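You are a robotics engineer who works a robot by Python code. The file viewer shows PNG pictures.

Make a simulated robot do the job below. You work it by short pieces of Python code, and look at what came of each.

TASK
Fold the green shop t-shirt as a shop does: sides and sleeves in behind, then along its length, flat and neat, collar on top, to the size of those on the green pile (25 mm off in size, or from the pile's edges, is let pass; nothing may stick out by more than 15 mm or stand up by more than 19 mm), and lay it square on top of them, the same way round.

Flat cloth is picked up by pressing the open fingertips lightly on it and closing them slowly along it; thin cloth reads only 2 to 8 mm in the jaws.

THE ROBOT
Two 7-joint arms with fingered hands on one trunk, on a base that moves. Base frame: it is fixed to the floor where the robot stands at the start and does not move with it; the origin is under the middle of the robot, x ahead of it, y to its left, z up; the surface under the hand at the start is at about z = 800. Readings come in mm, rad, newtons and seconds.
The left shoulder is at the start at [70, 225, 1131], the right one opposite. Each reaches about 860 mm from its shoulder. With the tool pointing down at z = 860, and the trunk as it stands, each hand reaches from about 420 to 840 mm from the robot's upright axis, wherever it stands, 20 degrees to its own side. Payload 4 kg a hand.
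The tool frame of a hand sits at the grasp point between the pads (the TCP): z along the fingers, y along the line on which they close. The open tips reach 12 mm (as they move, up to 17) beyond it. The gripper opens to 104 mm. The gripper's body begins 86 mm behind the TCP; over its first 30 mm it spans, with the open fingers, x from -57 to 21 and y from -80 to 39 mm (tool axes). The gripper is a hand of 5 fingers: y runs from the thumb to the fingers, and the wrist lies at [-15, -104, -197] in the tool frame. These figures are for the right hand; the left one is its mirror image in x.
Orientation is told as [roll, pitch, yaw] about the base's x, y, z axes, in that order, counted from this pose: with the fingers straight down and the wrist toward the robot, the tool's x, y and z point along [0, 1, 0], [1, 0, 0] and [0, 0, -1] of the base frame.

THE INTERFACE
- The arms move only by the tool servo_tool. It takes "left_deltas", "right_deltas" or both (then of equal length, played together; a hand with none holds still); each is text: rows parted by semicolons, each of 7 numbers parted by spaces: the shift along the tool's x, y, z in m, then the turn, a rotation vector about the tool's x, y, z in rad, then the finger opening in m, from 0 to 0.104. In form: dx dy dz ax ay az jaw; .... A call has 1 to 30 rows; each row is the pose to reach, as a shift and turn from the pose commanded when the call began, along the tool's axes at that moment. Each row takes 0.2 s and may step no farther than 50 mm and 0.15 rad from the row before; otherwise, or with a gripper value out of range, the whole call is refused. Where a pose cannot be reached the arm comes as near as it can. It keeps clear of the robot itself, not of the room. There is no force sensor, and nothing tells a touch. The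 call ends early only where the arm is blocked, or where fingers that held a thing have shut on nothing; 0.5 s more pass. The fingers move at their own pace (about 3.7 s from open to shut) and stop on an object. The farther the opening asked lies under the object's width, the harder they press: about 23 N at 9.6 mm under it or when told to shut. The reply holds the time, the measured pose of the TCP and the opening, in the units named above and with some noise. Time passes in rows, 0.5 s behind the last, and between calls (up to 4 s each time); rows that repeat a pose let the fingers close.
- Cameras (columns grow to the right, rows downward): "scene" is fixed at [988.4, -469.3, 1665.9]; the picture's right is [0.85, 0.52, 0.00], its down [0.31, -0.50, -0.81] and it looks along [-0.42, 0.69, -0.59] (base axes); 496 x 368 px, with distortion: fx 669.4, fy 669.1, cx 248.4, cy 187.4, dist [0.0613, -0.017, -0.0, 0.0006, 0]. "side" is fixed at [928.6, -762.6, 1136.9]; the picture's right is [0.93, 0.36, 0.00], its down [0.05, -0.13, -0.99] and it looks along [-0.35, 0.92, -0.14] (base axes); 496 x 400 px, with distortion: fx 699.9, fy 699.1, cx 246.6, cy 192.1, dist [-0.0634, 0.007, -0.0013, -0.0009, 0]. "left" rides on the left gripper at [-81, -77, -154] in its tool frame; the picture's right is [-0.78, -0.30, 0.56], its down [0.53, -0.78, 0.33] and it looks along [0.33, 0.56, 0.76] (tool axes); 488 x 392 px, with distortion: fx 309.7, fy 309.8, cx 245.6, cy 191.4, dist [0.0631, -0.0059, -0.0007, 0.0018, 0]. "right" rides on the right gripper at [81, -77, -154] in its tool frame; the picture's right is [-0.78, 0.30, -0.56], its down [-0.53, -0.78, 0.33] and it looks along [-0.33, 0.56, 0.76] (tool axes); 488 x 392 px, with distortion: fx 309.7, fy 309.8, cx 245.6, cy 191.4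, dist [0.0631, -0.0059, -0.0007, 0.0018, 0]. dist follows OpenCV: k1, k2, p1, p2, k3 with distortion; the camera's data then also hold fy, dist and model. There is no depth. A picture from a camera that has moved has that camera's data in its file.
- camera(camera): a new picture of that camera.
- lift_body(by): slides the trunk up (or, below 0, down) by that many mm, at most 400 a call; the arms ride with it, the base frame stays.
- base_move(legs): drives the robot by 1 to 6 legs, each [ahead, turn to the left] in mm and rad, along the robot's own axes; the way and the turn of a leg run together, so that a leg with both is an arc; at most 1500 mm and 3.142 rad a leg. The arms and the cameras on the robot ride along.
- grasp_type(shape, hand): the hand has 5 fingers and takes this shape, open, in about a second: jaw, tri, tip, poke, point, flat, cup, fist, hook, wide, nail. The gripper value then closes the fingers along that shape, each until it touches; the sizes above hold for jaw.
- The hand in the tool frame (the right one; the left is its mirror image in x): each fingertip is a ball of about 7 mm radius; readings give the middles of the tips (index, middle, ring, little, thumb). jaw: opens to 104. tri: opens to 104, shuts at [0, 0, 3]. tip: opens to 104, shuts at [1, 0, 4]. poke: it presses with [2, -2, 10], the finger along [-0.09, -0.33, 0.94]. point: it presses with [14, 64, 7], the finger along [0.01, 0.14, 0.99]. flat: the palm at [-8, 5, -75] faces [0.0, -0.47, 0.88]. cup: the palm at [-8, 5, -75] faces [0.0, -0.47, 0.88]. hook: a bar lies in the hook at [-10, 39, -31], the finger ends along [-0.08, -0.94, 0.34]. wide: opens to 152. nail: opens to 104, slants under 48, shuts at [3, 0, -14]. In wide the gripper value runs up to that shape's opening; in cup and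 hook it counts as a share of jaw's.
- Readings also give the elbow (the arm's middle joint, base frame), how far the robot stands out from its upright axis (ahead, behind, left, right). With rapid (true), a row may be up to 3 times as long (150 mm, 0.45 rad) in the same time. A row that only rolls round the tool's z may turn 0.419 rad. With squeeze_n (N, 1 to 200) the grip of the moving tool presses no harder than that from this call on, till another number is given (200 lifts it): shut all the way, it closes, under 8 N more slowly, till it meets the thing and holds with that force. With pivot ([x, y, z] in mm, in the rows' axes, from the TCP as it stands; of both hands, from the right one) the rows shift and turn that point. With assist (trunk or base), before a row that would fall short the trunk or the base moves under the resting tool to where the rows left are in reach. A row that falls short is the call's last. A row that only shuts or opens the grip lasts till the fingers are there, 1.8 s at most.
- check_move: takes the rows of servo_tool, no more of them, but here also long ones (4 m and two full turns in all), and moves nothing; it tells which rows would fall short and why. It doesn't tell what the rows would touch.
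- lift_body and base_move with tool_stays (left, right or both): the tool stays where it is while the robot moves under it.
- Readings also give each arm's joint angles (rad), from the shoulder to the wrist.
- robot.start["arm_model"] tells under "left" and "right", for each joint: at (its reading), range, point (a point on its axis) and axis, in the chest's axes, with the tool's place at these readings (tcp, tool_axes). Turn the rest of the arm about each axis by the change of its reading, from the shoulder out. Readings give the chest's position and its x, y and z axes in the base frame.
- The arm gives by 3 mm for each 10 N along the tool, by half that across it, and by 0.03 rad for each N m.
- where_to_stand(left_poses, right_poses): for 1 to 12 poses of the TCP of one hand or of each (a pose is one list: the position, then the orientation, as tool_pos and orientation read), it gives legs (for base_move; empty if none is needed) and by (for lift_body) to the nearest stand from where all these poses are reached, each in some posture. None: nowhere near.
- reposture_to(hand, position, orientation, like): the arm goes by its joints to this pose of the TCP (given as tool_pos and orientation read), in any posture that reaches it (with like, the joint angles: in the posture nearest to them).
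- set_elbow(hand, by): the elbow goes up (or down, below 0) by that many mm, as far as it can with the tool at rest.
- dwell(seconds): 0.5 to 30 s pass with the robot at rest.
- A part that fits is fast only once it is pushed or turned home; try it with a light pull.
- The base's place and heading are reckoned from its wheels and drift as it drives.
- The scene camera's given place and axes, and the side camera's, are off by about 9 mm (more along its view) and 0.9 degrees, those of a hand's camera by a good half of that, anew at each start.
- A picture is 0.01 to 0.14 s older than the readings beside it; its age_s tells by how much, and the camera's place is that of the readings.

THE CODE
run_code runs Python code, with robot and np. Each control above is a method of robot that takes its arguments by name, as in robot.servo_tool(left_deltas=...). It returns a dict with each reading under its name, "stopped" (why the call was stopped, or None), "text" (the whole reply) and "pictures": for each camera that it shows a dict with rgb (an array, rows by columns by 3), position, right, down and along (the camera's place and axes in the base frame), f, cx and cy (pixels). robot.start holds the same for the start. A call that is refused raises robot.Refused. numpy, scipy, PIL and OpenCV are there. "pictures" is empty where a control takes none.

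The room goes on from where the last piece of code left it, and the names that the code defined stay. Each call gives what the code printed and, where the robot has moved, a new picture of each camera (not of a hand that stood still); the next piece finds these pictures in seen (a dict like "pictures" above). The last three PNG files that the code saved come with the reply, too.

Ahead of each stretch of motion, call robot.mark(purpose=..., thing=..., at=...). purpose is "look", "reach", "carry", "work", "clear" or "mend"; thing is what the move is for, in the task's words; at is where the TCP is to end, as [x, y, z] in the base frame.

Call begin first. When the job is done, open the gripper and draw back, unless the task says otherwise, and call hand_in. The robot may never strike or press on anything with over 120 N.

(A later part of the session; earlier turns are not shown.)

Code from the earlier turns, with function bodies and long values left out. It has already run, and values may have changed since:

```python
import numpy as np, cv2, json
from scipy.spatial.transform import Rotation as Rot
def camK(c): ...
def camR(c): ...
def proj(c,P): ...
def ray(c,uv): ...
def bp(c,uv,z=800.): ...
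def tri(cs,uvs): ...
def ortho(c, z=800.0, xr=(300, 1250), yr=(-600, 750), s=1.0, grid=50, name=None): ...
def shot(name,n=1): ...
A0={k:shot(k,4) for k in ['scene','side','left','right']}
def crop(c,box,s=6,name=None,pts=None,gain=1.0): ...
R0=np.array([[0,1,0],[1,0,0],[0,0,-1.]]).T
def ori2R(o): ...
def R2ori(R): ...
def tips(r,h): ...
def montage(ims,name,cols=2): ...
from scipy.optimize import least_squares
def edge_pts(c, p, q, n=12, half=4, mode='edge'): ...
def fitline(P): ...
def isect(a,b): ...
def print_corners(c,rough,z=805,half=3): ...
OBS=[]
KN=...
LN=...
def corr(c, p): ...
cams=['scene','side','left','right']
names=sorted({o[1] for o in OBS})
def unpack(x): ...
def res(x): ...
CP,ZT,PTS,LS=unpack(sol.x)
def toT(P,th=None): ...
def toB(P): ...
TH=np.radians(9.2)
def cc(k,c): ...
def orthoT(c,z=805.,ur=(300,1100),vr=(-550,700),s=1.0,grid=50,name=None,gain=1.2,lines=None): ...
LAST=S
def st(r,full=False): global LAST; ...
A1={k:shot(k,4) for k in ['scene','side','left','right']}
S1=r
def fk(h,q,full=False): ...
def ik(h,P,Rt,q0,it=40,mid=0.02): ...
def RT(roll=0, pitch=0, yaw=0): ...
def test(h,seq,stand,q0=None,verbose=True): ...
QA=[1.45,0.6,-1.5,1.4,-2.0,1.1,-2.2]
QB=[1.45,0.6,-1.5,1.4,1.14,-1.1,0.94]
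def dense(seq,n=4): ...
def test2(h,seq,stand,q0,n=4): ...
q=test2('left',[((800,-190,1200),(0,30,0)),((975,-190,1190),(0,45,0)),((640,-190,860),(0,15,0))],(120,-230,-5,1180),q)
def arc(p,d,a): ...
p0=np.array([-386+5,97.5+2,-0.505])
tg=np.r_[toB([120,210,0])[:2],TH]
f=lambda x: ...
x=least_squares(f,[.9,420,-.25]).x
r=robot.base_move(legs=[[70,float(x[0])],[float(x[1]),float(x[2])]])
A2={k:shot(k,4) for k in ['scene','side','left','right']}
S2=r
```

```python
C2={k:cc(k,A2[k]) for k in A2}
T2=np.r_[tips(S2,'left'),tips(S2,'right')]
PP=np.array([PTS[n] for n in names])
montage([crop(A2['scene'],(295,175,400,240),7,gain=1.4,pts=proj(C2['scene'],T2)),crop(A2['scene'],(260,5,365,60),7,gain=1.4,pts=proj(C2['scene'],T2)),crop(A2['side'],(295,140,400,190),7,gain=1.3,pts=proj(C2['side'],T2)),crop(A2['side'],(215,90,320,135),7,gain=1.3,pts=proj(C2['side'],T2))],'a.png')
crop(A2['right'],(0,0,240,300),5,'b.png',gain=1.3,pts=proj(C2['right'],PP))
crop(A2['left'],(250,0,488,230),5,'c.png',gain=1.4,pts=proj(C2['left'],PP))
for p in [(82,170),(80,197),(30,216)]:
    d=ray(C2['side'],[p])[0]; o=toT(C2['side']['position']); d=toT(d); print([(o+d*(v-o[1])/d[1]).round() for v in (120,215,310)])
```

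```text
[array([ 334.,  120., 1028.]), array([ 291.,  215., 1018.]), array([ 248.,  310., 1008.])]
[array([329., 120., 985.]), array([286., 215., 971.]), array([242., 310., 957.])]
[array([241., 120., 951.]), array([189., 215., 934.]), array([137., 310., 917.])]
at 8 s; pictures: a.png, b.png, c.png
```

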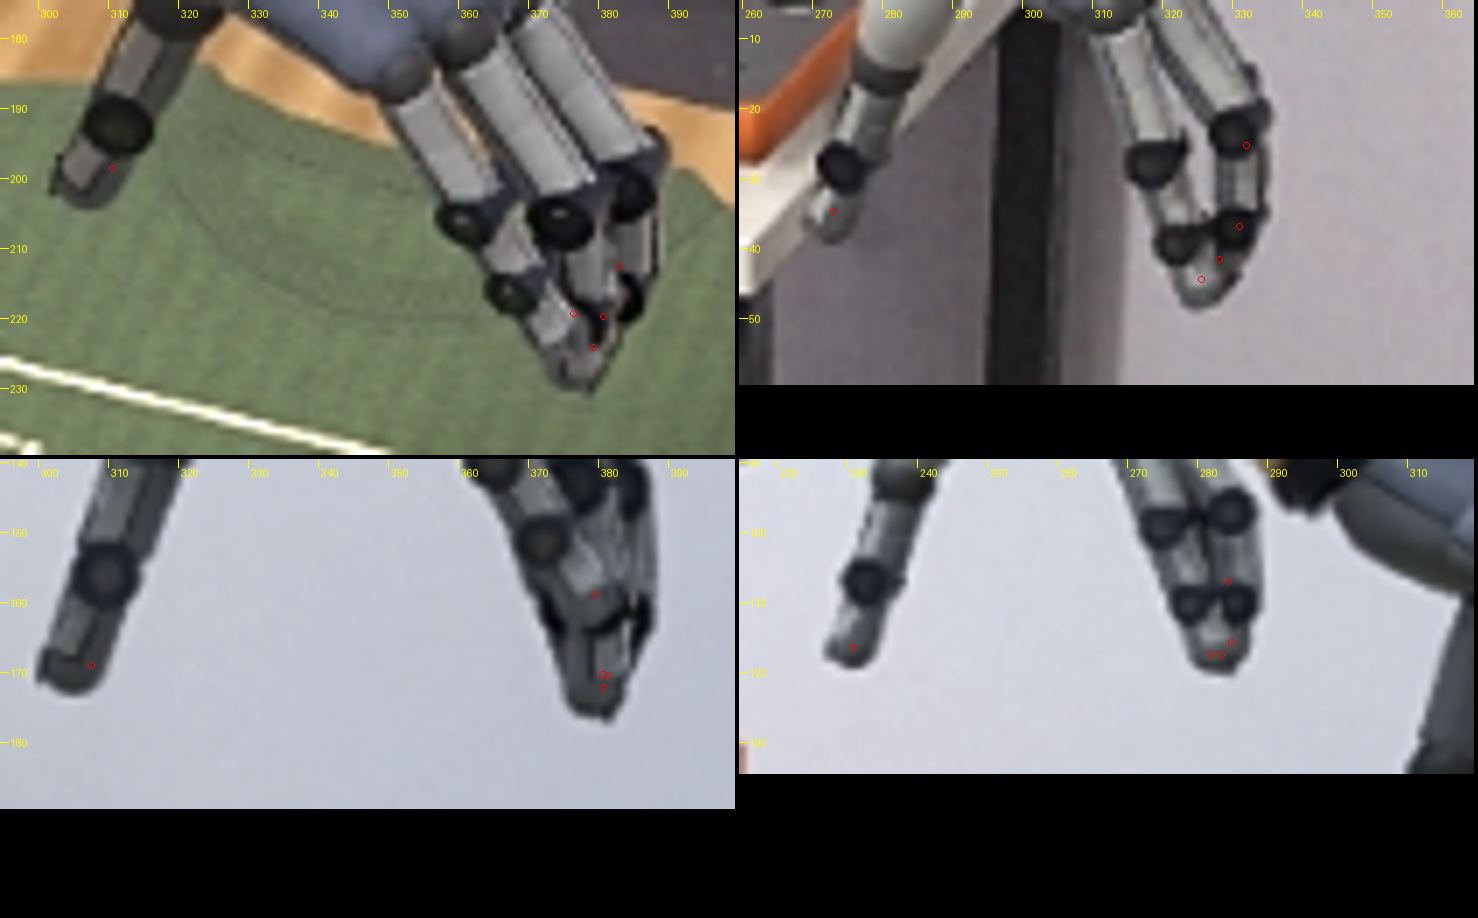

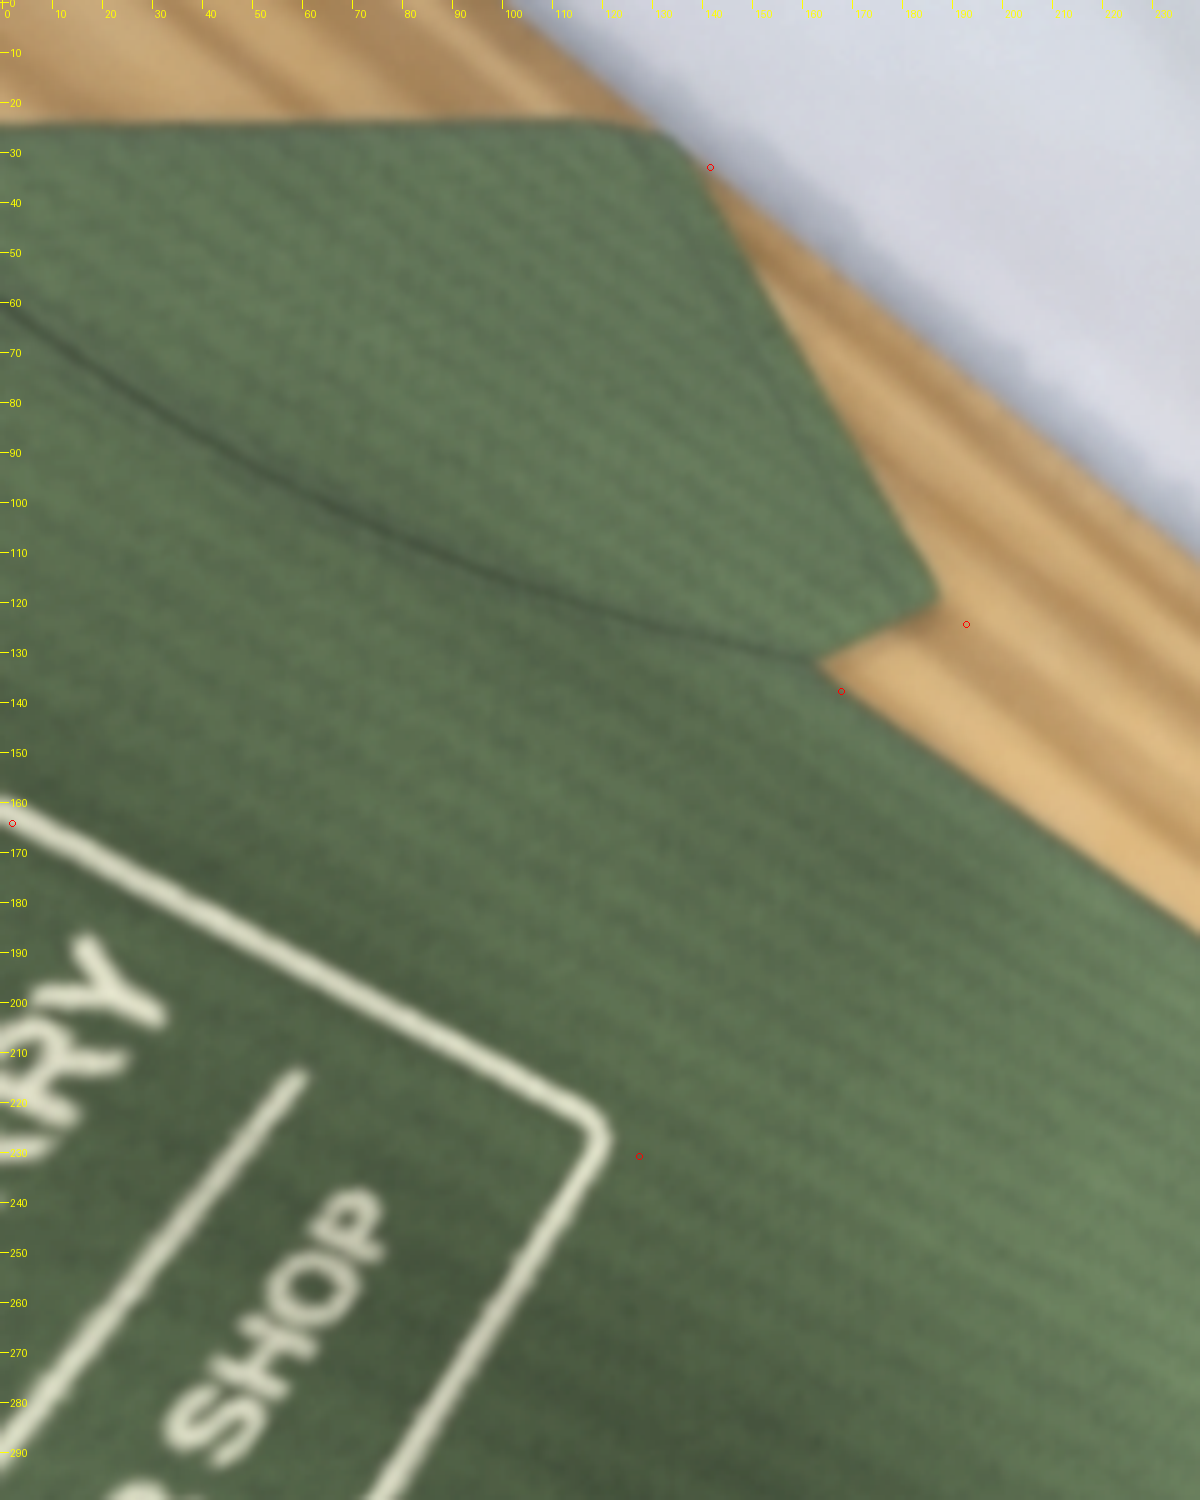

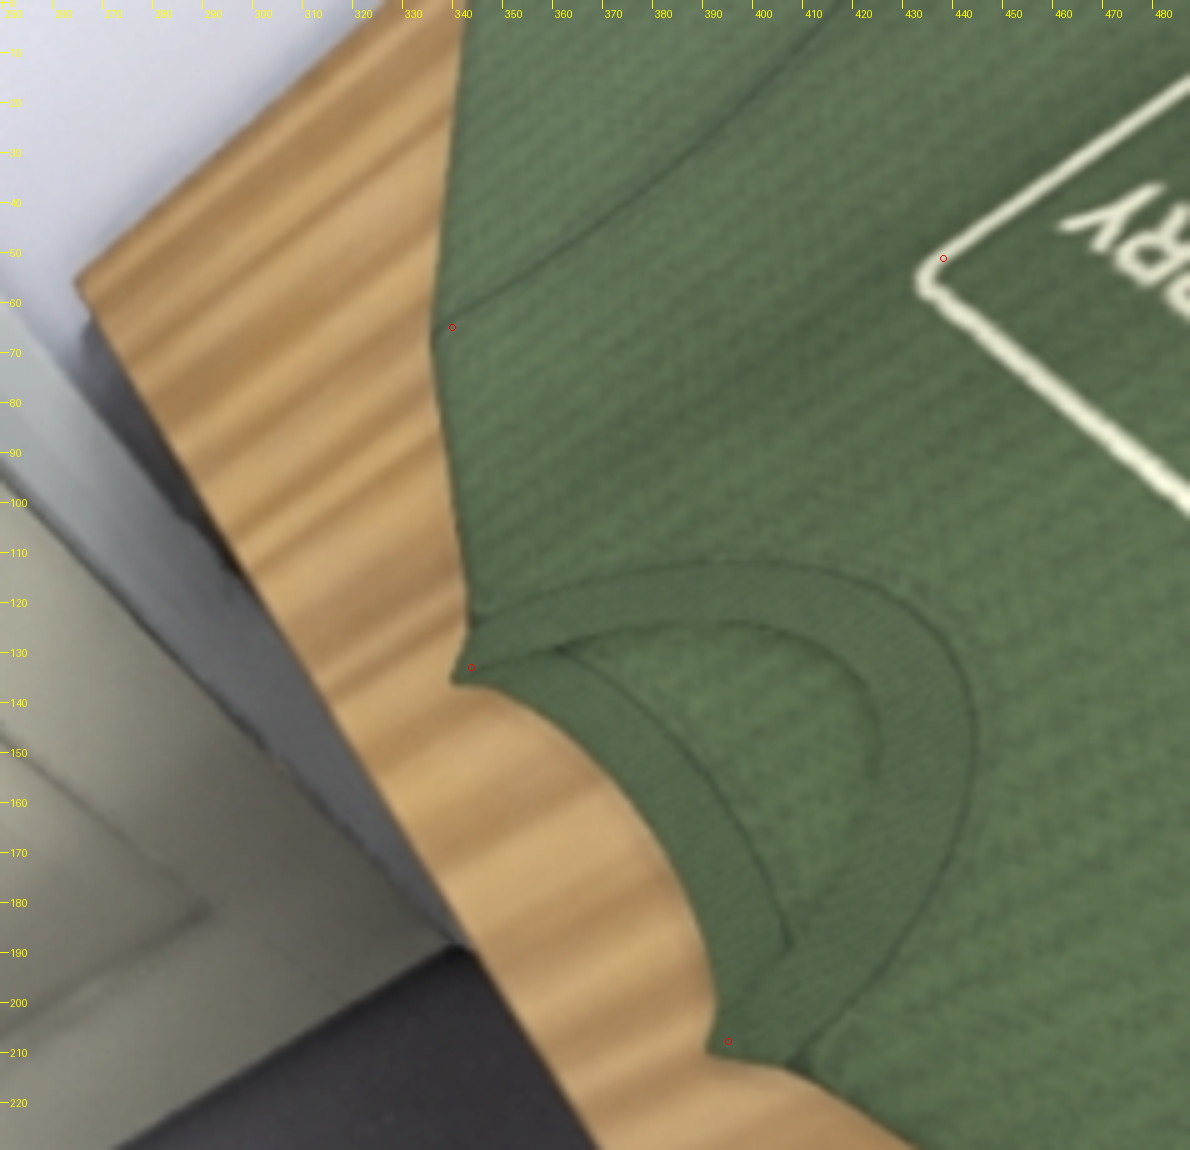

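```python
def drift(d,about):
    # rigid map odometry -> true; d=(dx,dy,dth) about a point
    R=Rot.from_euler('z',d[2]).as_matrix(); a=np.array([about[0],about[1],0.]); return R,a-R@a+[d[0],d[1],0]
def movecam(c,Rt):
    R,t=Rt; d=dict(c); d['position']=R@np.asarray(c['position'])+t
    for k in('right','down','along'): d[k]=R@np.asarray(c[k])
    return d
V={k+'0':(k,A0[k],0) for k in A0}
for k in ('left','right'): V[k+'1']=(k,A1[k],1); V[k+'2']=(k,A2[k],2)
ABOUT={1:S1['chest position'],2:S2['chest position']}
def corner2(c,a,b,c2,d,half=4,mode='ridge',z=805):
    l1=fitline(bp(c,edge_pts(c,a,b,10,half,mode),z)[:,:2]); l2=fitline(bp(c,edge_pts(c,c2,d,10,half,mode),z)[:,:2]); return proj(c,np.r_[isect(l1,l2),z])
OBS=[o for o in OBS if o[0][-1]=='0']; LN=[l for l in LN if l[0][-1]=='0']
OBS+=[('right2','pr2',corner2(A2['right'],(8,165),(110,218),(114,238),(25,380)),.3),('right2','apF',np.array((163,132)),.7),('right2','slF',np.array((188,119.3)),.7),
 ('left2','pr1',corner2(A2['left'],(440,49.5),(484,18.5),(440,62),(484,98)),.3),('left2','nkF',np.array((339.7,136.3)),.7),('left2','nkN',np.array((390.7,210.3)),.7),('left2','shF',np.array((336,66)),.8),('left2','tc2',np.array((264,56)),.6),
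 ('left1','hemN',np.array((347.5,43.7)),.6),('left1','hemF',np.array((189.7,48.7)),.6),('left1','apN',np.array((251.3,248.7)),.7),('left1','nkF',np.array((129.7,346)),.8),('right1','hemN',np.array((13.3,38.7)),.7),('right1','tc3',np.array((280.5,129)),.7)]
LN+=[('right2','far',edge_pts(A2['right'],(172,138.5),(255,198),6)),('right2','tback',edge_pts(A2['right'],(150,41),(270,135),6)),('right2','hem',edge_pts(A2['right'],(350,358),(347,388),3)),
 ('left2','tleft',edge_pts(A2['left'],(275,73),(470,385),10,half=6)),('left2','tback',edge_pts(A2['left'],(268,52),(322,4),4,half=3)),
 ('left1','near',edge_pts(A1['left'],(344,51),(255,241),8)),('left1','far',edge_pts(A1['left'],(187,54),(145,140),6,half=3)),('left1','hem',edge_pts(A1['left'],(196,48.5),(340,44),8,half=3))]
KN=[k[:4]+(0,) for k in KN if len(k)==4 or k[4]==0]
KN+=[('scene0',T2[9],(307.3,199.5),1,2),('scene0',T2[7],(376.5,226),1,2),('scene0',T2[4],(272.3,35.5),1,2),('scene0',T2[0],(325,45),1,2),('side0',T2[9],(305,169),1,2),('side0',T2[6],(379.3,172.5),1,2),('side0',T2[4],(230.5,116.5),1,2),('side0',T2[0],(282,117.3),1,2)]
names=sorted({o[1] for o in OBS}); lnames=sorted({l[1] for l in LN}); ND=2
def unpack(x):
    cp={k:x[6*i:6*i+6] for i,k in enumerate(cams)}; i=24; zt=x[i]; i+=1
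    pts={n:x[i+3*j:i+3*j+3] for j,n in enumerate(names)}; i+=3*len(names)
    ls={n:x[i+2*j:i+2*j+2] for j,n in enumerate(lnames)}; i+=2*len(lnames)
    D={0:(np.eye(3),np.zeros(3))}; D.update({j+1:drift(x[i+3*j:i+3*j+3],ABOUT[j+1]) for j in range(ND)})
    return cp,zt,pts,ls,D
def res(x):
    cp,zt,pts,ls,D=unpack(x); C={v:movecam(corr(c,cp[k]),D[s]) for v,(k,c,s) in V.items()}; r=[]
    for k in cams:
        s=(1 if k in('scene','side') else .6); r+=list(cp[k][:3]/(.011*s))+list(cp[k][3:]/(np.array([6,6,10])*s))
    for v,n,uv,s in OBS: r+=list((proj(C[v],pts[n])-uv)/s)
    for v,P,uv,s,j in KN: r+=list((proj(C[v],D[j][0]@P+D[j][1])-uv)/s)
    for n in names:
        if n.startswith('tc'): r.append((pts[n][2]-zt)/.3)
        elif n.startswith('pr'): r.append((pts[n][2]-zt-5)/.3)
        elif n!='wt': r.append((pts[n][2]-zt-3)/1.)
    for v,n,uv in LN:
        z=zt if n[0]=='t' else zt+(5 if n=='hem' else 3)
        P=bp(C[v],uv,z); a,d=ls[n]; nn=np.array([np.cos(a),np.sin(a),0]); e=P@nn-d
        sc=np.linalg.norm(proj(C[v],P+nn)-proj(C[v],P),axis=1)
        r+=list(e*sc/1.2)
    r.append((zt-800)/10)
    return np.array(r)
x0=np.r_[np.concatenate([CP[k] for k in cams]),ZT]
for n in names:
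    o=[o for o in OBS if o[1]==n][0]; x0=np.r_[x0,PTS[n] if n in PTS else bp(V[o[0]][1],o[2],803)[0]]
for n in lnames: x0=np.r_[x0,LS[n]]
x0=np.r_[x0,np.zeros(3*ND)]
sol=least_squares(res,x0,loss='soft_l1',x_scale='jac',max_nfev=30); CP,ZT,PTS,LS,DR=unpack(sol.x)
cov=np.linalg.inv(sol.jac.T@sol.jac)
print('cost',sol.cost,len(sol.fun),'zt',ZT,np.sqrt(cov[24,24]),'drift',sol.x[-6:])
for k in cams: print(k,np.degrees(CP[k][:3]),CP[k][3:])
for n in lnames: print(n,np.degrees(LS[n][0]).round(2),LS[n][1].round(1),end='; ')
for n in names: print(n,toT(PTS[n]).round(1))
DCUR=DR[2]
def cc(k,c,D=None):
    c=corr(c,CP[k]); return movecam(c,DCUR if D is None else D) if k in('left','right') else c
cr0,cl1=cc('right',A0['right'],DR[0]),cc('left',A1['left'],DR[1])
for z in [825,830,835,840]:
    print(z,'print',toT(bp(cr0,[(269,128),(260.5,197),(351,235)],z))[:,:2].round().tolist(),'edge',toT(bp(cr0,[(254,92.5),(222.5,272),(253.5,316.5),(364,229)],z))[:,:2].round().tolist(),'L print',toT(bp(cl1,[(200,17),(235,10)],z))[:,:2].round().tolist(),toT(bp(cl1,[(184,30),(265,19.5)],z))[:,:2].round().tolist())
```

```text
cost 132.5256603811975 356 zt 800.2390859723787 1.0718882946764747 drift [ 6.149  1.713 -0.001 -2.778 -2.63  -0.007]
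scene [0.328 0.238 0.564] [ 6.956 -5.644 -4.081]
side [0.398 0.514 0.098] [5.839 0.837 0.192]
left [ 0.164 -0.453 -0.14 ] [-2.378 -5.881  0.843]
right [-0.189 -0.099  0.127] [-4.033 -4.161  8.153]
far 9.05 934.6; hem 99.07 -122.6; near 9.5 439.8; tback 9.12 1069.8; tfront 9.29 355.5; tleft 99.1 617.5; apF [936.3 289.8 803.6]
apN [438.  290.8 803.7]
hemF [ 934.7 -124.   803.3]
hemN [ 439.7 -123.5  803.2]
nkF [763.9 578.3 803.2]
nkN [610.2 578.7 803.1]
pr0 [583.8 408.  805.1]
pr1 [791.  407.8 805.2]
pr2 [791.1 271.3 805.2]
pr3 [583.5 271.6 805. ]
shF [897.1 516.3 803.5]
shN [476.8 517.6 803.2]
slF [982.4 269.9 804.6]
tc [353.9 618.5 800.3]
tc2 [1068.4  615.8  800.2]
tc3 [ 354.2 -518.3  800.2]
tipF [1068.4  402.7  803.2]
wt [ 197.7 1270.   805.7]
825 print [[912.0, -206.0], [777.0, -212.0], [790.0, -414.0]] edge [[966.0, -163.0], [650.0, -174.0], [610.0, -230.0], [815.0, -450.0]] L print [[922.0, -208.0], [782.0, -215.0]] [[970.0, -170.0], [659.0, -177.0]]
830 print [[906.0, -203.0], [774.0, -209.0], [786.0, -408.0]] edge [[960.0, -161.0], [648.0, -172.0], [609.0, -227.0], [811.0, -443.0]] L print [[912.0, -203.0], [775.0, -210.0]] [[960.0, -165.0], [653.0, -172.0]]
835 print [[901.0, -200.0], [770.0, -206.0], [783.0, -402.0]] edge [[954.0, -158.0], [647.0, -169.0], [608.0, -224.0], [808.0, -436.0]] L print [[903.0, -198.0], [767.0, -205.0]] [[950.0, -160.0], [647.0, -167.0]]
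840 print [[896.0, -197.0], [767.0, -203.0], [779.0, -396.0]] edge [[948.0, -156.0], [646.0, -166.0], [607.0, -220.0], [804.0, -430.0]] L print [[894.0, -192.0], [759.0, -199.0]] [[940.0, -155.0], [640.0, -162.0]]
at 8 s; pictures: none, as the robot has not moved
```

```python
from scipy.spatial.transform import Slerp
from scipy.interpolate import PchipInterpolator
RZ=Rot.from_euler('z',TH).as_matrix()
def T2O(P,R):   # true table frame -> the robot's own base frame
    Rd,td=DCUR; return Rd.T@(RZ@np.array(P,float)-td), Rd.T@RZ@R
def O2T(P,R):
    Rd,td=DCUR; return RZ.T@(Rd@np.array(P,float)+td), RZ.T@Rd@R
def R2T(R):
    e=Rot.from_matrix(R@R0.T).as_euler('xyz',degrees=True); return np.array([e[0],-e[1],e[2]])
def meas(r,h): return O2T(r[h+'_tool_pos'],ori2R(r[h+'_orientation']))
CMD={}
def sync(r,hs=('left','right')):
    for h in hs:
        P,R=meas(r,h); CMD[h]=[P,R,CMD[h][2] if h in CMD else 104.]
def st(r,full=False):
    global LAST; LAST=r
    print('t',r.get('t'),'stopped',r['stopped'],'chest',O2T(r['chest position'],np.eye(3))[0].round(1),'hd %.1f'%np.degrees(r['robot x, y, heading'][2]-TH))
    for h in ('left','right'):
        P,R=meas(r,h)
        print(' ',h,P.round(1),R2T(R).round(1),'gap',r[h+'_finger_gap'],'meas-cmd',(P-CMD[h][0]).round(1) if h in CMD else '','q',np.round(r[h+'_joint angles'],2))
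        if full: print('    tips',r[h+'_fingertips'])
def tipsT(r,h):
    P,R=meas(r,h); return P+np.asarray(r[h+'_fingertips'])@R.T
def rows_txt(h,poses):
    P0,R0_,_=CMD[h]; out=[]
    for P,R,j in poses:
        d=R0_.T@(np.array(P)-P0)/1000; a=Rot.from_matrix(R0_.T@R).as_rotvec()
        out.append(' '.join('%.5f'%x for x in [*d,*a,j/1000]))
    return '; '.join(out)
def path(h,wps,n,ease=(True,True),ts=None):
    # wps: [(P,(roll,pitch,yaw),jaw)], smooth through them from the commanded pose; n rows
    P0,R0_,j0=CMD[h]; o0=R2T(R0_)
    X=np.array([np.r_[P0,o0,j0]]+[np.r_[p,o,j] for p,o,j in wps],float)
    for i in range(1,len(X)): X[i,5]=X[i-1,5]+(X[i,5]-X[i-1,5]+180)%360-180
    if ts is None:
        s=np.r_[0,np.cumsum(np.linalg.norm(np.diff(X[:,:3],axis=0),axis=1)+3*np.linalg.norm(np.diff(X[:,3:6],axis=0),axis=1)+1e-3)]
    else: s=np.r_[0,ts]
    s=s/s[-1]; f=PchipInterpolator(s,X,axis=0)
    w=np.ones(n); k=min(3,n//2)
    for i in range(k):
        if ease[0]: w[i]*=(i+1)/(k+1)
        if ease[1]: w[-1-i]*=(i+1)/(k+1)
    t=np.cumsum(w)/w.sum()
    return [(x[:3],RT(*x[3:6]),float(np.clip(x[6],0,104))) for x in f(t)]
def stepmax(h,ps):
    ps=[CMD[h]]+list(ps)
    return max(np.linalg.norm(np.array(a[0])-b[0]) for a,b in zip(ps[:-1],ps[1:])),max(np.linalg.norm(Rot.from_matrix(a[1].T@b[1]).as_rotvec()) for a,b in zip(ps[:-1],ps[1:]))
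def check(L=None,R=None):
    kw={}
    for h,ps in(('left',L),('right',R)):
        if ps is not None: kw[h+'_deltas']=rows_txt(h,ps); print(h,len(ps),'rows, max step %.1f mm %.3f rad'%stepmax(h,ps))
    print(robot.check_move(**kw)['text'])
def run(L=None,R=None,full=False,**k):
    kw=dict(k)
    for h,ps in(('left',L),('right',R)):
        if ps is not None: kw[h+'_deltas']=rows_txt(h,ps)
    r=robot.servo_tool(**kw)
    for h,ps in(('left',L),('right',R)):
        if ps is not None: CMD[h]=[np.array(ps[-1][0],float),ps[-1][1],ps[-1][2]]
    st(r,full)
    if r['stopped'] or 'short' in r['text']: print(r['text'])
    return r
def mark(p,thing,P): robot.mark(purpose=p,thing=thing,at=T2O(P,np.eye(3))[0].round().tolist())
def chestT(r):
    return O2T(r['chest position'],np.array(r['chest axes']).T)
def ikT(h,P,o,q0,r=None):
    c,Rc=chestT(r or LAST); return ik(h,Rc.T@(np.array(P,float)-c),Rc.T@RT(*o),q0,it=60)
sync(S2); st(S2)
qg=ikT('right',(790,-85,950),(0,0,0),[1.4,.7,-1.4,1.3,1.1,-1.1,.6]); print(qg)
c,Rc=chestT(S2); q0=np.array(S2['right_joint angles'])
for t in np.linspace(0,1,9):
    P,R=fk('right',q0*(1-t)+qg[0]*t); print((c+Rc@P).round(),(Rc@R[:,2]).round(2))
check(L=path('left',[((700,570,1000),(0,0,0),80),((828,514,850),(0,0,0),60)],12))
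```

```text
t 8.5 stopped None chest [ 122.6  209.9 1131.2] hd 0.1
  left [ 514.5  655.7 1100.9] [ 0.  -0.  -0.2] gap 103.6 meas-cmd [0. 0. 0.] q [-0.14  1.4   0.89  2.07  1.51 -1.71  0.36]
  right [ 733.2  217.7 1028.2] [ 0.  -0.  -0.2] gap 103.6 meas-cmd [0. 0. 0.] q [ 1.67  0.25 -1.42  1.49 -2.09  1.53 -1.93]
(array([ 1.435,  0.861, -1.316,  1.472,  1.098, -1.178,  0.637]), np.float64(2.428351918216984e-13), np.float64(5.042842875779904e-16), np.float64(0.8287479418667794))
[ 733.  217. 1028.] [-0.  0. -1.]
[ 698.  288. 1037.] [-0.25  0.57 -0.78]
[ 691.  327. 1105.] [-0.27  0.94 -0.2 ]
[ 733.  309. 1191.] [0.06 0.91 0.4 ]
[ 811.  232. 1239.] [0.57 0.53 0.63]
[ 882.  121. 1218.] [0.94 0.02 0.35]
[ 909.   14. 1135.] [ 0.92 -0.31 -0.25]
[ 874.  -57. 1031.] [ 0.53 -0.29 -0.8 ]
[790. -85. 950.] [ 0.  0. -1.]
left 12 rows, max step 48.7 mm 0.001 rad
left hand would fall short: row 11, 12 (row 11: joint 1, 2 at its end (1 is at the shoulder); short by 8.0 mm and 0.0 rad; another posture of the arm reaches the last pose; with assist the robot looks for a place from which the rows are in reach)
left fingertips at the last pose, as now bent (base frame): [[793.0, 650.0, 847.0], [792.0, 667.0, 846.0], [790.0, 684.0, 850.0], [784.0, 698.0, 869.0], [677.0, 636.0, 848.0]]
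at 8 s; pictures: scene, side
```

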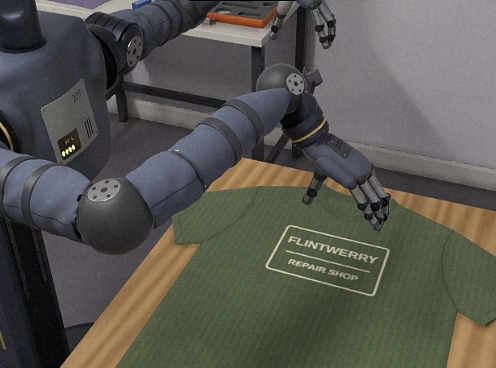

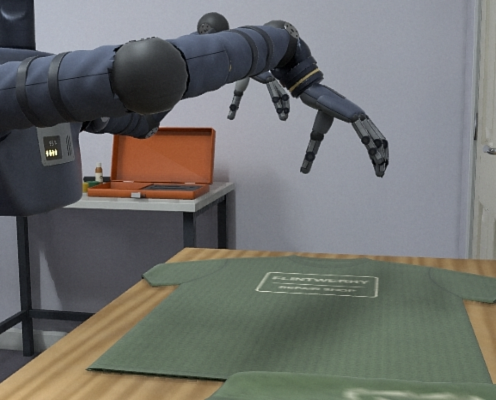

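```python
def repost(h,P,o,like):
    q=ikT(h,P,o,like)[0]; p,R=T2O(P,RT(*o))
    r=robot.reposture_to(hand=h,position=p.tolist(),orientation=R2ori(R).tolist(),like=q.tolist()); sync(r,(h,)); st(r); return r
QG=[1.4,.7,-1.4,1.3,1.1,-1.1,.6]
mark('reach','green shop t-shirt (hem)',(828,-101,815))
r=repost('right',(760,-90,940),(0,0,0),QG)
mark('reach','green shop t-shirt (shoulder)',(828,514,815))
r=repost('left',(770,525,940),(0,0,0),QG)
A3={k:shot(k,4) for k in ['left','right']}; S3=r
```

```text
t 13.2 stopped None chest [ 122.9  209.6 1131.7] hd 0.1
  left [ 514.8  655.4 1100.8] [ 0.  -0.  -0.2] gap 103.6 meas-cmd [ 0.4 -0.3 -0.1] q [-0.16  1.4   0.9   2.07  1.51 -1.71  0.36]
  right [759.9 -90.4 940. ] [ 0.1  0.1 -0.2] gap 104.0 meas-cmd [0. 0. 0.] q [ 1.38  0.95 -1.28  1.61  1.06 -1.19  0.7 ]
t 17.3 stopped None chest [ 123.   209.6 1132.6] hd 0.1
  left [770.4 525.1 940. ] [-0.1 -0.1  0.1] gap 103.6 meas-cmd [0. 0. 0.] q [ 1.4   0.96 -1.31  1.56  1.1  -1.16  0.64]
  right [760.4 -90.  939.7] [ 0.1  0.2 -0.1] gap 104.0 meas-cmd [ 0.5  0.3 -0.3] q [ 1.38  0.95 -1.28  1.61  1.06 -1.19  0.7 ]
at 17 s; pictures: scene, right, left, side
```

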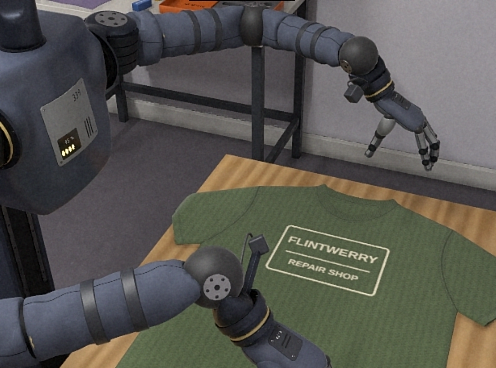

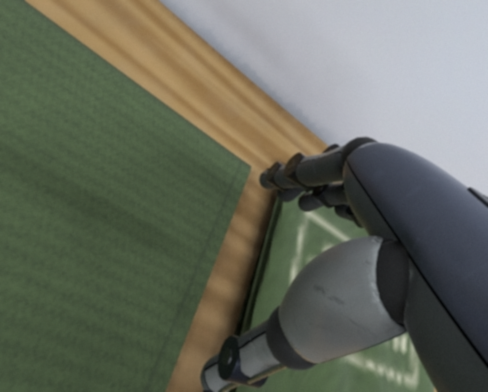

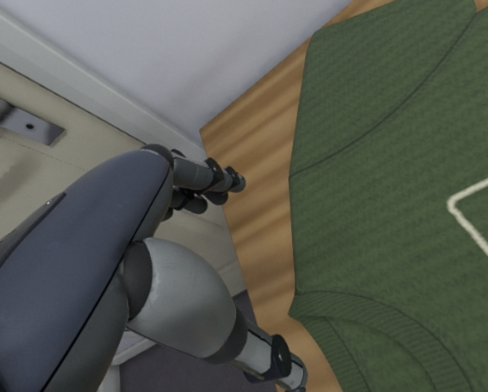

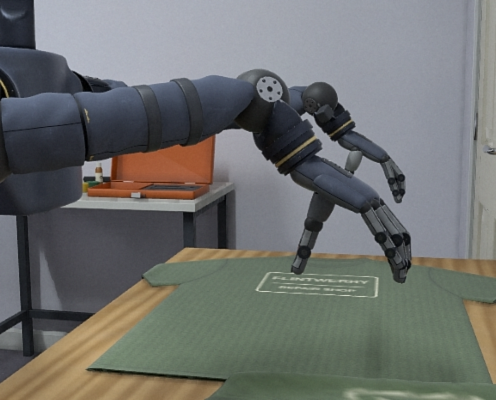

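```python
cl,cr=cc('left',A3['left']),cc('right',A3['right'])
print('hemF',toT(bp(cr,[(250.5,166)],803)).round(1),'shF,nkF',toT(bp(cl,[(289.5,177),(288.5,314)],803)).round(1))
mark('reach','green shop t-shirt (far fold line)',(828,514,830))
L=path('left',[((815,516,875),(0,0,0),62),((828,514,832),(0,0,0),62)],8)
R=path('right',[((812,-98,875),(0,0,0),62),((828,-100,832),(0,0,0),62)],8)
r=run(L,R,full=True)
print(tipsT(r,'left').round(1)); print(tipsT(r,'right').round(1))
```

```text
hemF [[ 933.8 -124.3  803. ]] shF,nkF [[897.6 515.9 803. ]
 [764.8 576.8 803. ]]
t 19.4 stopped None chest [ 123.   209.6 1130.9] hd 0.1
  left [827.7 514.4 831.5] [0.  0.2 0.1] gap 57.0 meas-cmd [-0.3  0.4 -0.5] q [ 1.27  0.76 -1.38  1.22  1.03 -0.91  0.59]
    tips [[-6.7, 37.1, 4.6], [11.1, 36.4, 4.0], [27.2, 38.1, 0.1], [42.4, 40.4, -11.8], [0.3, -34.3, 2.7]]
  right [827.7 -98.9 831.9] [ 0.1 -0.   0. ] gap 61.0 meas-cmd [-0.3  1.1 -0.1] q [ 1.24  0.75 -1.31  1.21  1.02 -0.94  0.55]
    tips [[5.6, 37.8, 4.2], [-11.5, 37.8, 4.5], [-27.2, 38.1, 0.7], [-43.2, 41.4, -12.1], [-0.2, -38.0, 4.0]]
[[864.8 507.7 827. ]
 [864.1 525.5 827.6]
 [865.7 541.6 831.5]
 [868.  556.9 843.4]
 [793.4 514.6 828.7]]
[[ 865.5  -93.3  827.7]
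 [ 865.6 -110.4  827.4]
 [ 865.9 -126.1  831.1]
 [ 869.2 -142.1  843.9]
 [ 789.7  -99.1  827.9]]
at 19 s; pictures: scene, right, left, side
```

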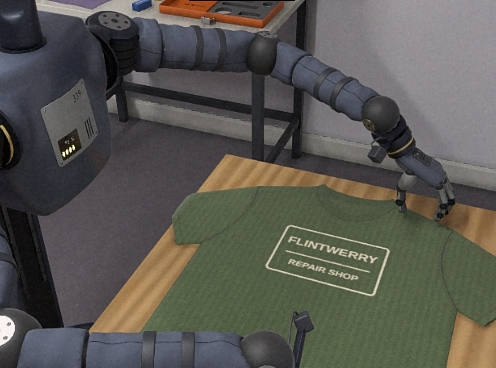

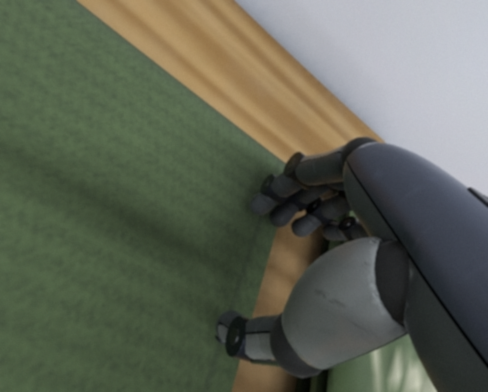

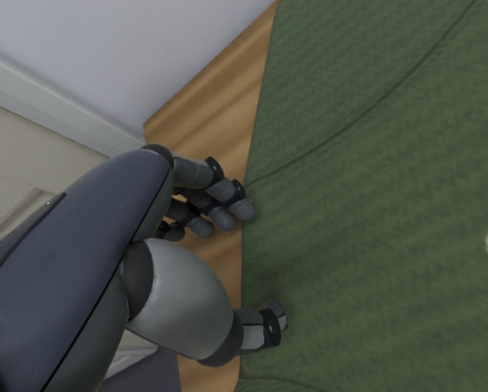

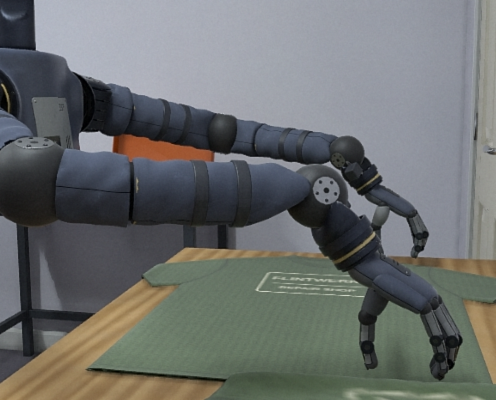

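```python
mark('reach','green shop t-shirt (far fold line)',(828,514,812))
L=path('left',[((827,514,812),(0,-1,0),62)],4,ease=(False,True))
R=path('right',[((828,-101,812),(0,0,0),62)],4,ease=(False,True))
r=run(L,R,full=True)
print(tipsT(r,'left').round(1)); print(tipsT(r,'right').round(1))
```

```text
t 20.6 stopped None chest [ 122.3  209.7 1132.1] hd 0.1
  left [826.9 513.7 813.7] [ 0.  -0.8  0.1] gap 62.2 meas-cmd [-0.1 -0.3  1.7] q [ 1.25  0.74 -1.38  1.18  1.03 -0.89  0.57]
    tips [[-6.0, 38.4, 3.1], [10.7, 38.1, 4.0], [27.2, 38.1, 0.1], [42.4, 40.4, -11.8], [0.0, -38.2, 3.2]]
  right [ 828.1 -100.2  813.5] [-0.   0.2  0. ] gap 61.8 meas-cmd [0.1 0.8 1.5] q [ 1.22  0.74 -1.34  1.18  1.01 -0.88  0.55]
    tips [[5.6, 37.8, 4.2], [-11.5, 37.8, 4.5], [-27.2, 38.1, 0.7], [-43.2, 41.4, -12.1], [-0.6, -39.2, 2.8]]
[[865.2 507.8 810.1]
 [864.9 524.5 809.2]
 [864.9 541.  813.1]
 [867.4 556.2 824.9]
 [788.6 513.7 811. ]]
[[ 866.   -94.6  809.5]
 [ 866.  -111.7  809.2]
 [ 866.3 -127.4  813. ]
 [ 869.5 -143.4  825.8]
 [ 789.  -100.8  810.5]]
at 21 s; pictures: scene, right, left, side
```

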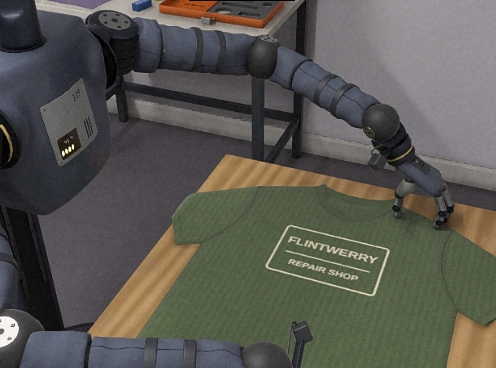

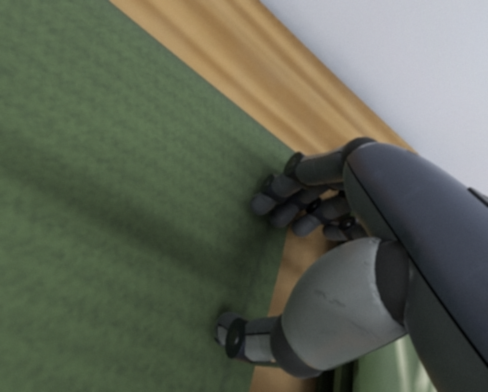

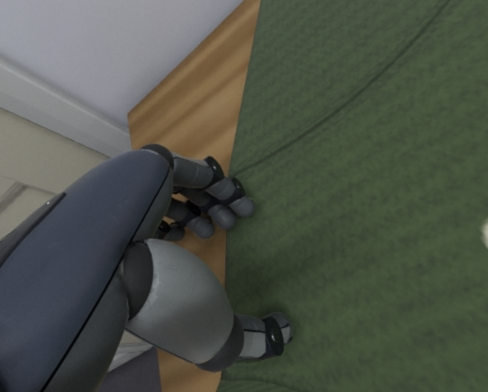

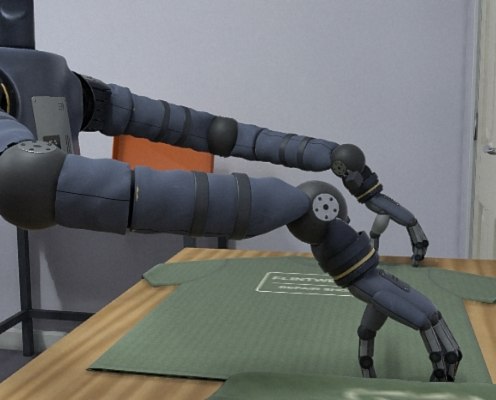

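```python
def hold(h,jaws): return [(CMD[h][0].copy(),CMD[h][1],j) for j in jaws]
mark('work','green shop t-shirt (pinch the fold line)',(828,514,812))
r=run(hold('left',[25,0]),hold('right',[25,0]),full=True)
print(tipsT(r,'left').round(1)); print(tipsT(r,'right').round(1))
```

```text
t 22.3 stopped None chest [ 122.6  209.7 1132.1] hd 0.1
  left [826.7 513.8 812.5] [ 0.  -0.9 -0. ] gap 14.8 meas-cmd [-0.3 -0.2  0.5] q [ 1.25  0.74 -1.38  1.18  1.03 -0.89  0.57]
    tips [[-5.9, 12.0, 2.2], [11.0, 12.3, 2.7], [27.0, 10.8, 0.5], [43.2, 12.5, -11.5], [-0.7, -5.0, -1.6]]
  right [ 827.9 -100.3  812.6] [0.1 0.1 0. ] gap 14.4 meas-cmd [-0.1  0.7  0.6] q [ 1.22  0.74 -1.34  1.18  1.01 -0.89  0.55]
    tips [[6.7, 10.7, 3.1], [-11.0, 12.3, 3.8], [-26.5, 11.0, 0.4], [-42.8, 11.6, -12.1], [1.1, -5.8, -1.3]]
[[838.6 507.9 810.1]
 [838.9 524.8 809.6]
 [837.5 540.8 811.8]
 [839.4 557.  823.8]
 [821.7 513.2 814.2]]
[[ 838.6  -93.5  809.5]
 [ 840.2 -111.2  808.8]
 [ 838.9 -126.7  812.2]
 [ 839.5 -143.1  824.6]
 [ 822.1  -99.2  813.9]]
at 22 s; pictures: scene, right, left, side
```

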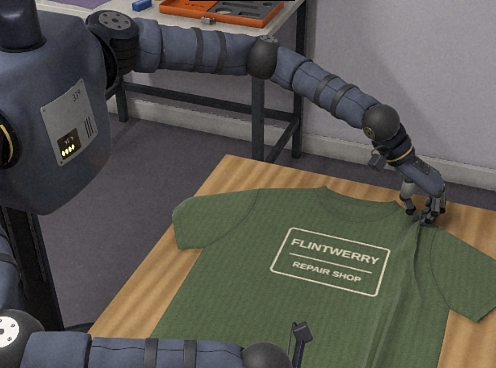

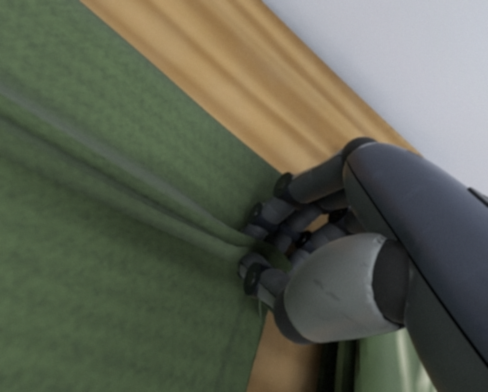

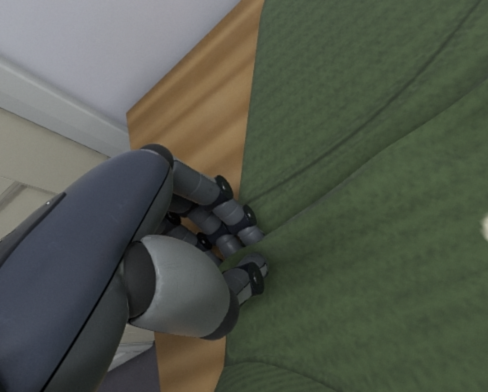

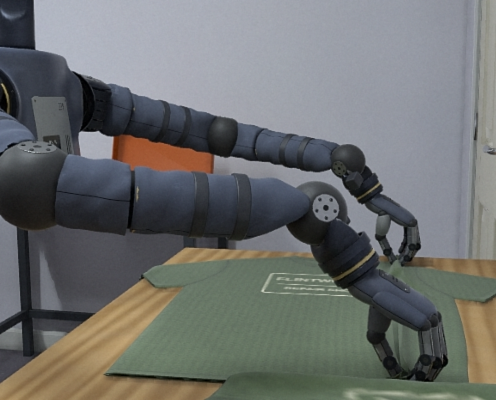

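```python
mark('work','green shop t-shirt (lift to turn it over)',(850,514,920))
L=path('left',[((829,514,850),(0,0,0),0),((835,514,920),(0,0,0),0)],8)
R=path('right',[((829,-101,850),(0,0,0),0),((835,-101,920),(0,0,0),0)],8)
r=run(L,R,full=True)
B={k:shot(k,3) for k in ['scene','side','left','right']}
crop(B['side'],(150,220,496,400),4,'a.png',gain=1.4)
crop(B['right'],(100,120,400,392),4,'b.png',gain=1.8)
crop(B['left'],(100,120,400,392),4,'c.png',gain=1.8)
```

```text
t 24.5 stopped None chest [ 123.2  209.7 1131.6] hd 0.1
  left [834.6 513.9 919.7] [-0.1  0.2 -0. ] gap 5.2 meas-cmd [-0.4 -0.1 -0.3] q [ 1.39  0.76 -1.31  1.24  1.09 -1.08  0.52]
    tips [[-4.4, 11.0, 4.2], [12.3, 8.7, 3.3], [27.0, 3.0, 0.0], [42.1, 5.2, -11.7], [-1.4, -4.9, 0.1]]
  right [ 836.  -100.2  920.1] [ 0.1 -0.   0.1] gap 2.6 meas-cmd [1.  0.8 0.1] q [ 1.39  0.75 -1.28  1.22  1.1  -1.09  0.49]
    tips [[1.0, 10.8, 5.6], [-11.3, 9.3, 5.1], [-27.0, 2.2, 0.5], [-42.9, 4.3, -11.6], [-1.5, -4.8, 1.5]]
at 26 s; pictures: scene, right, left, side, a.png, b.png, c.png
```

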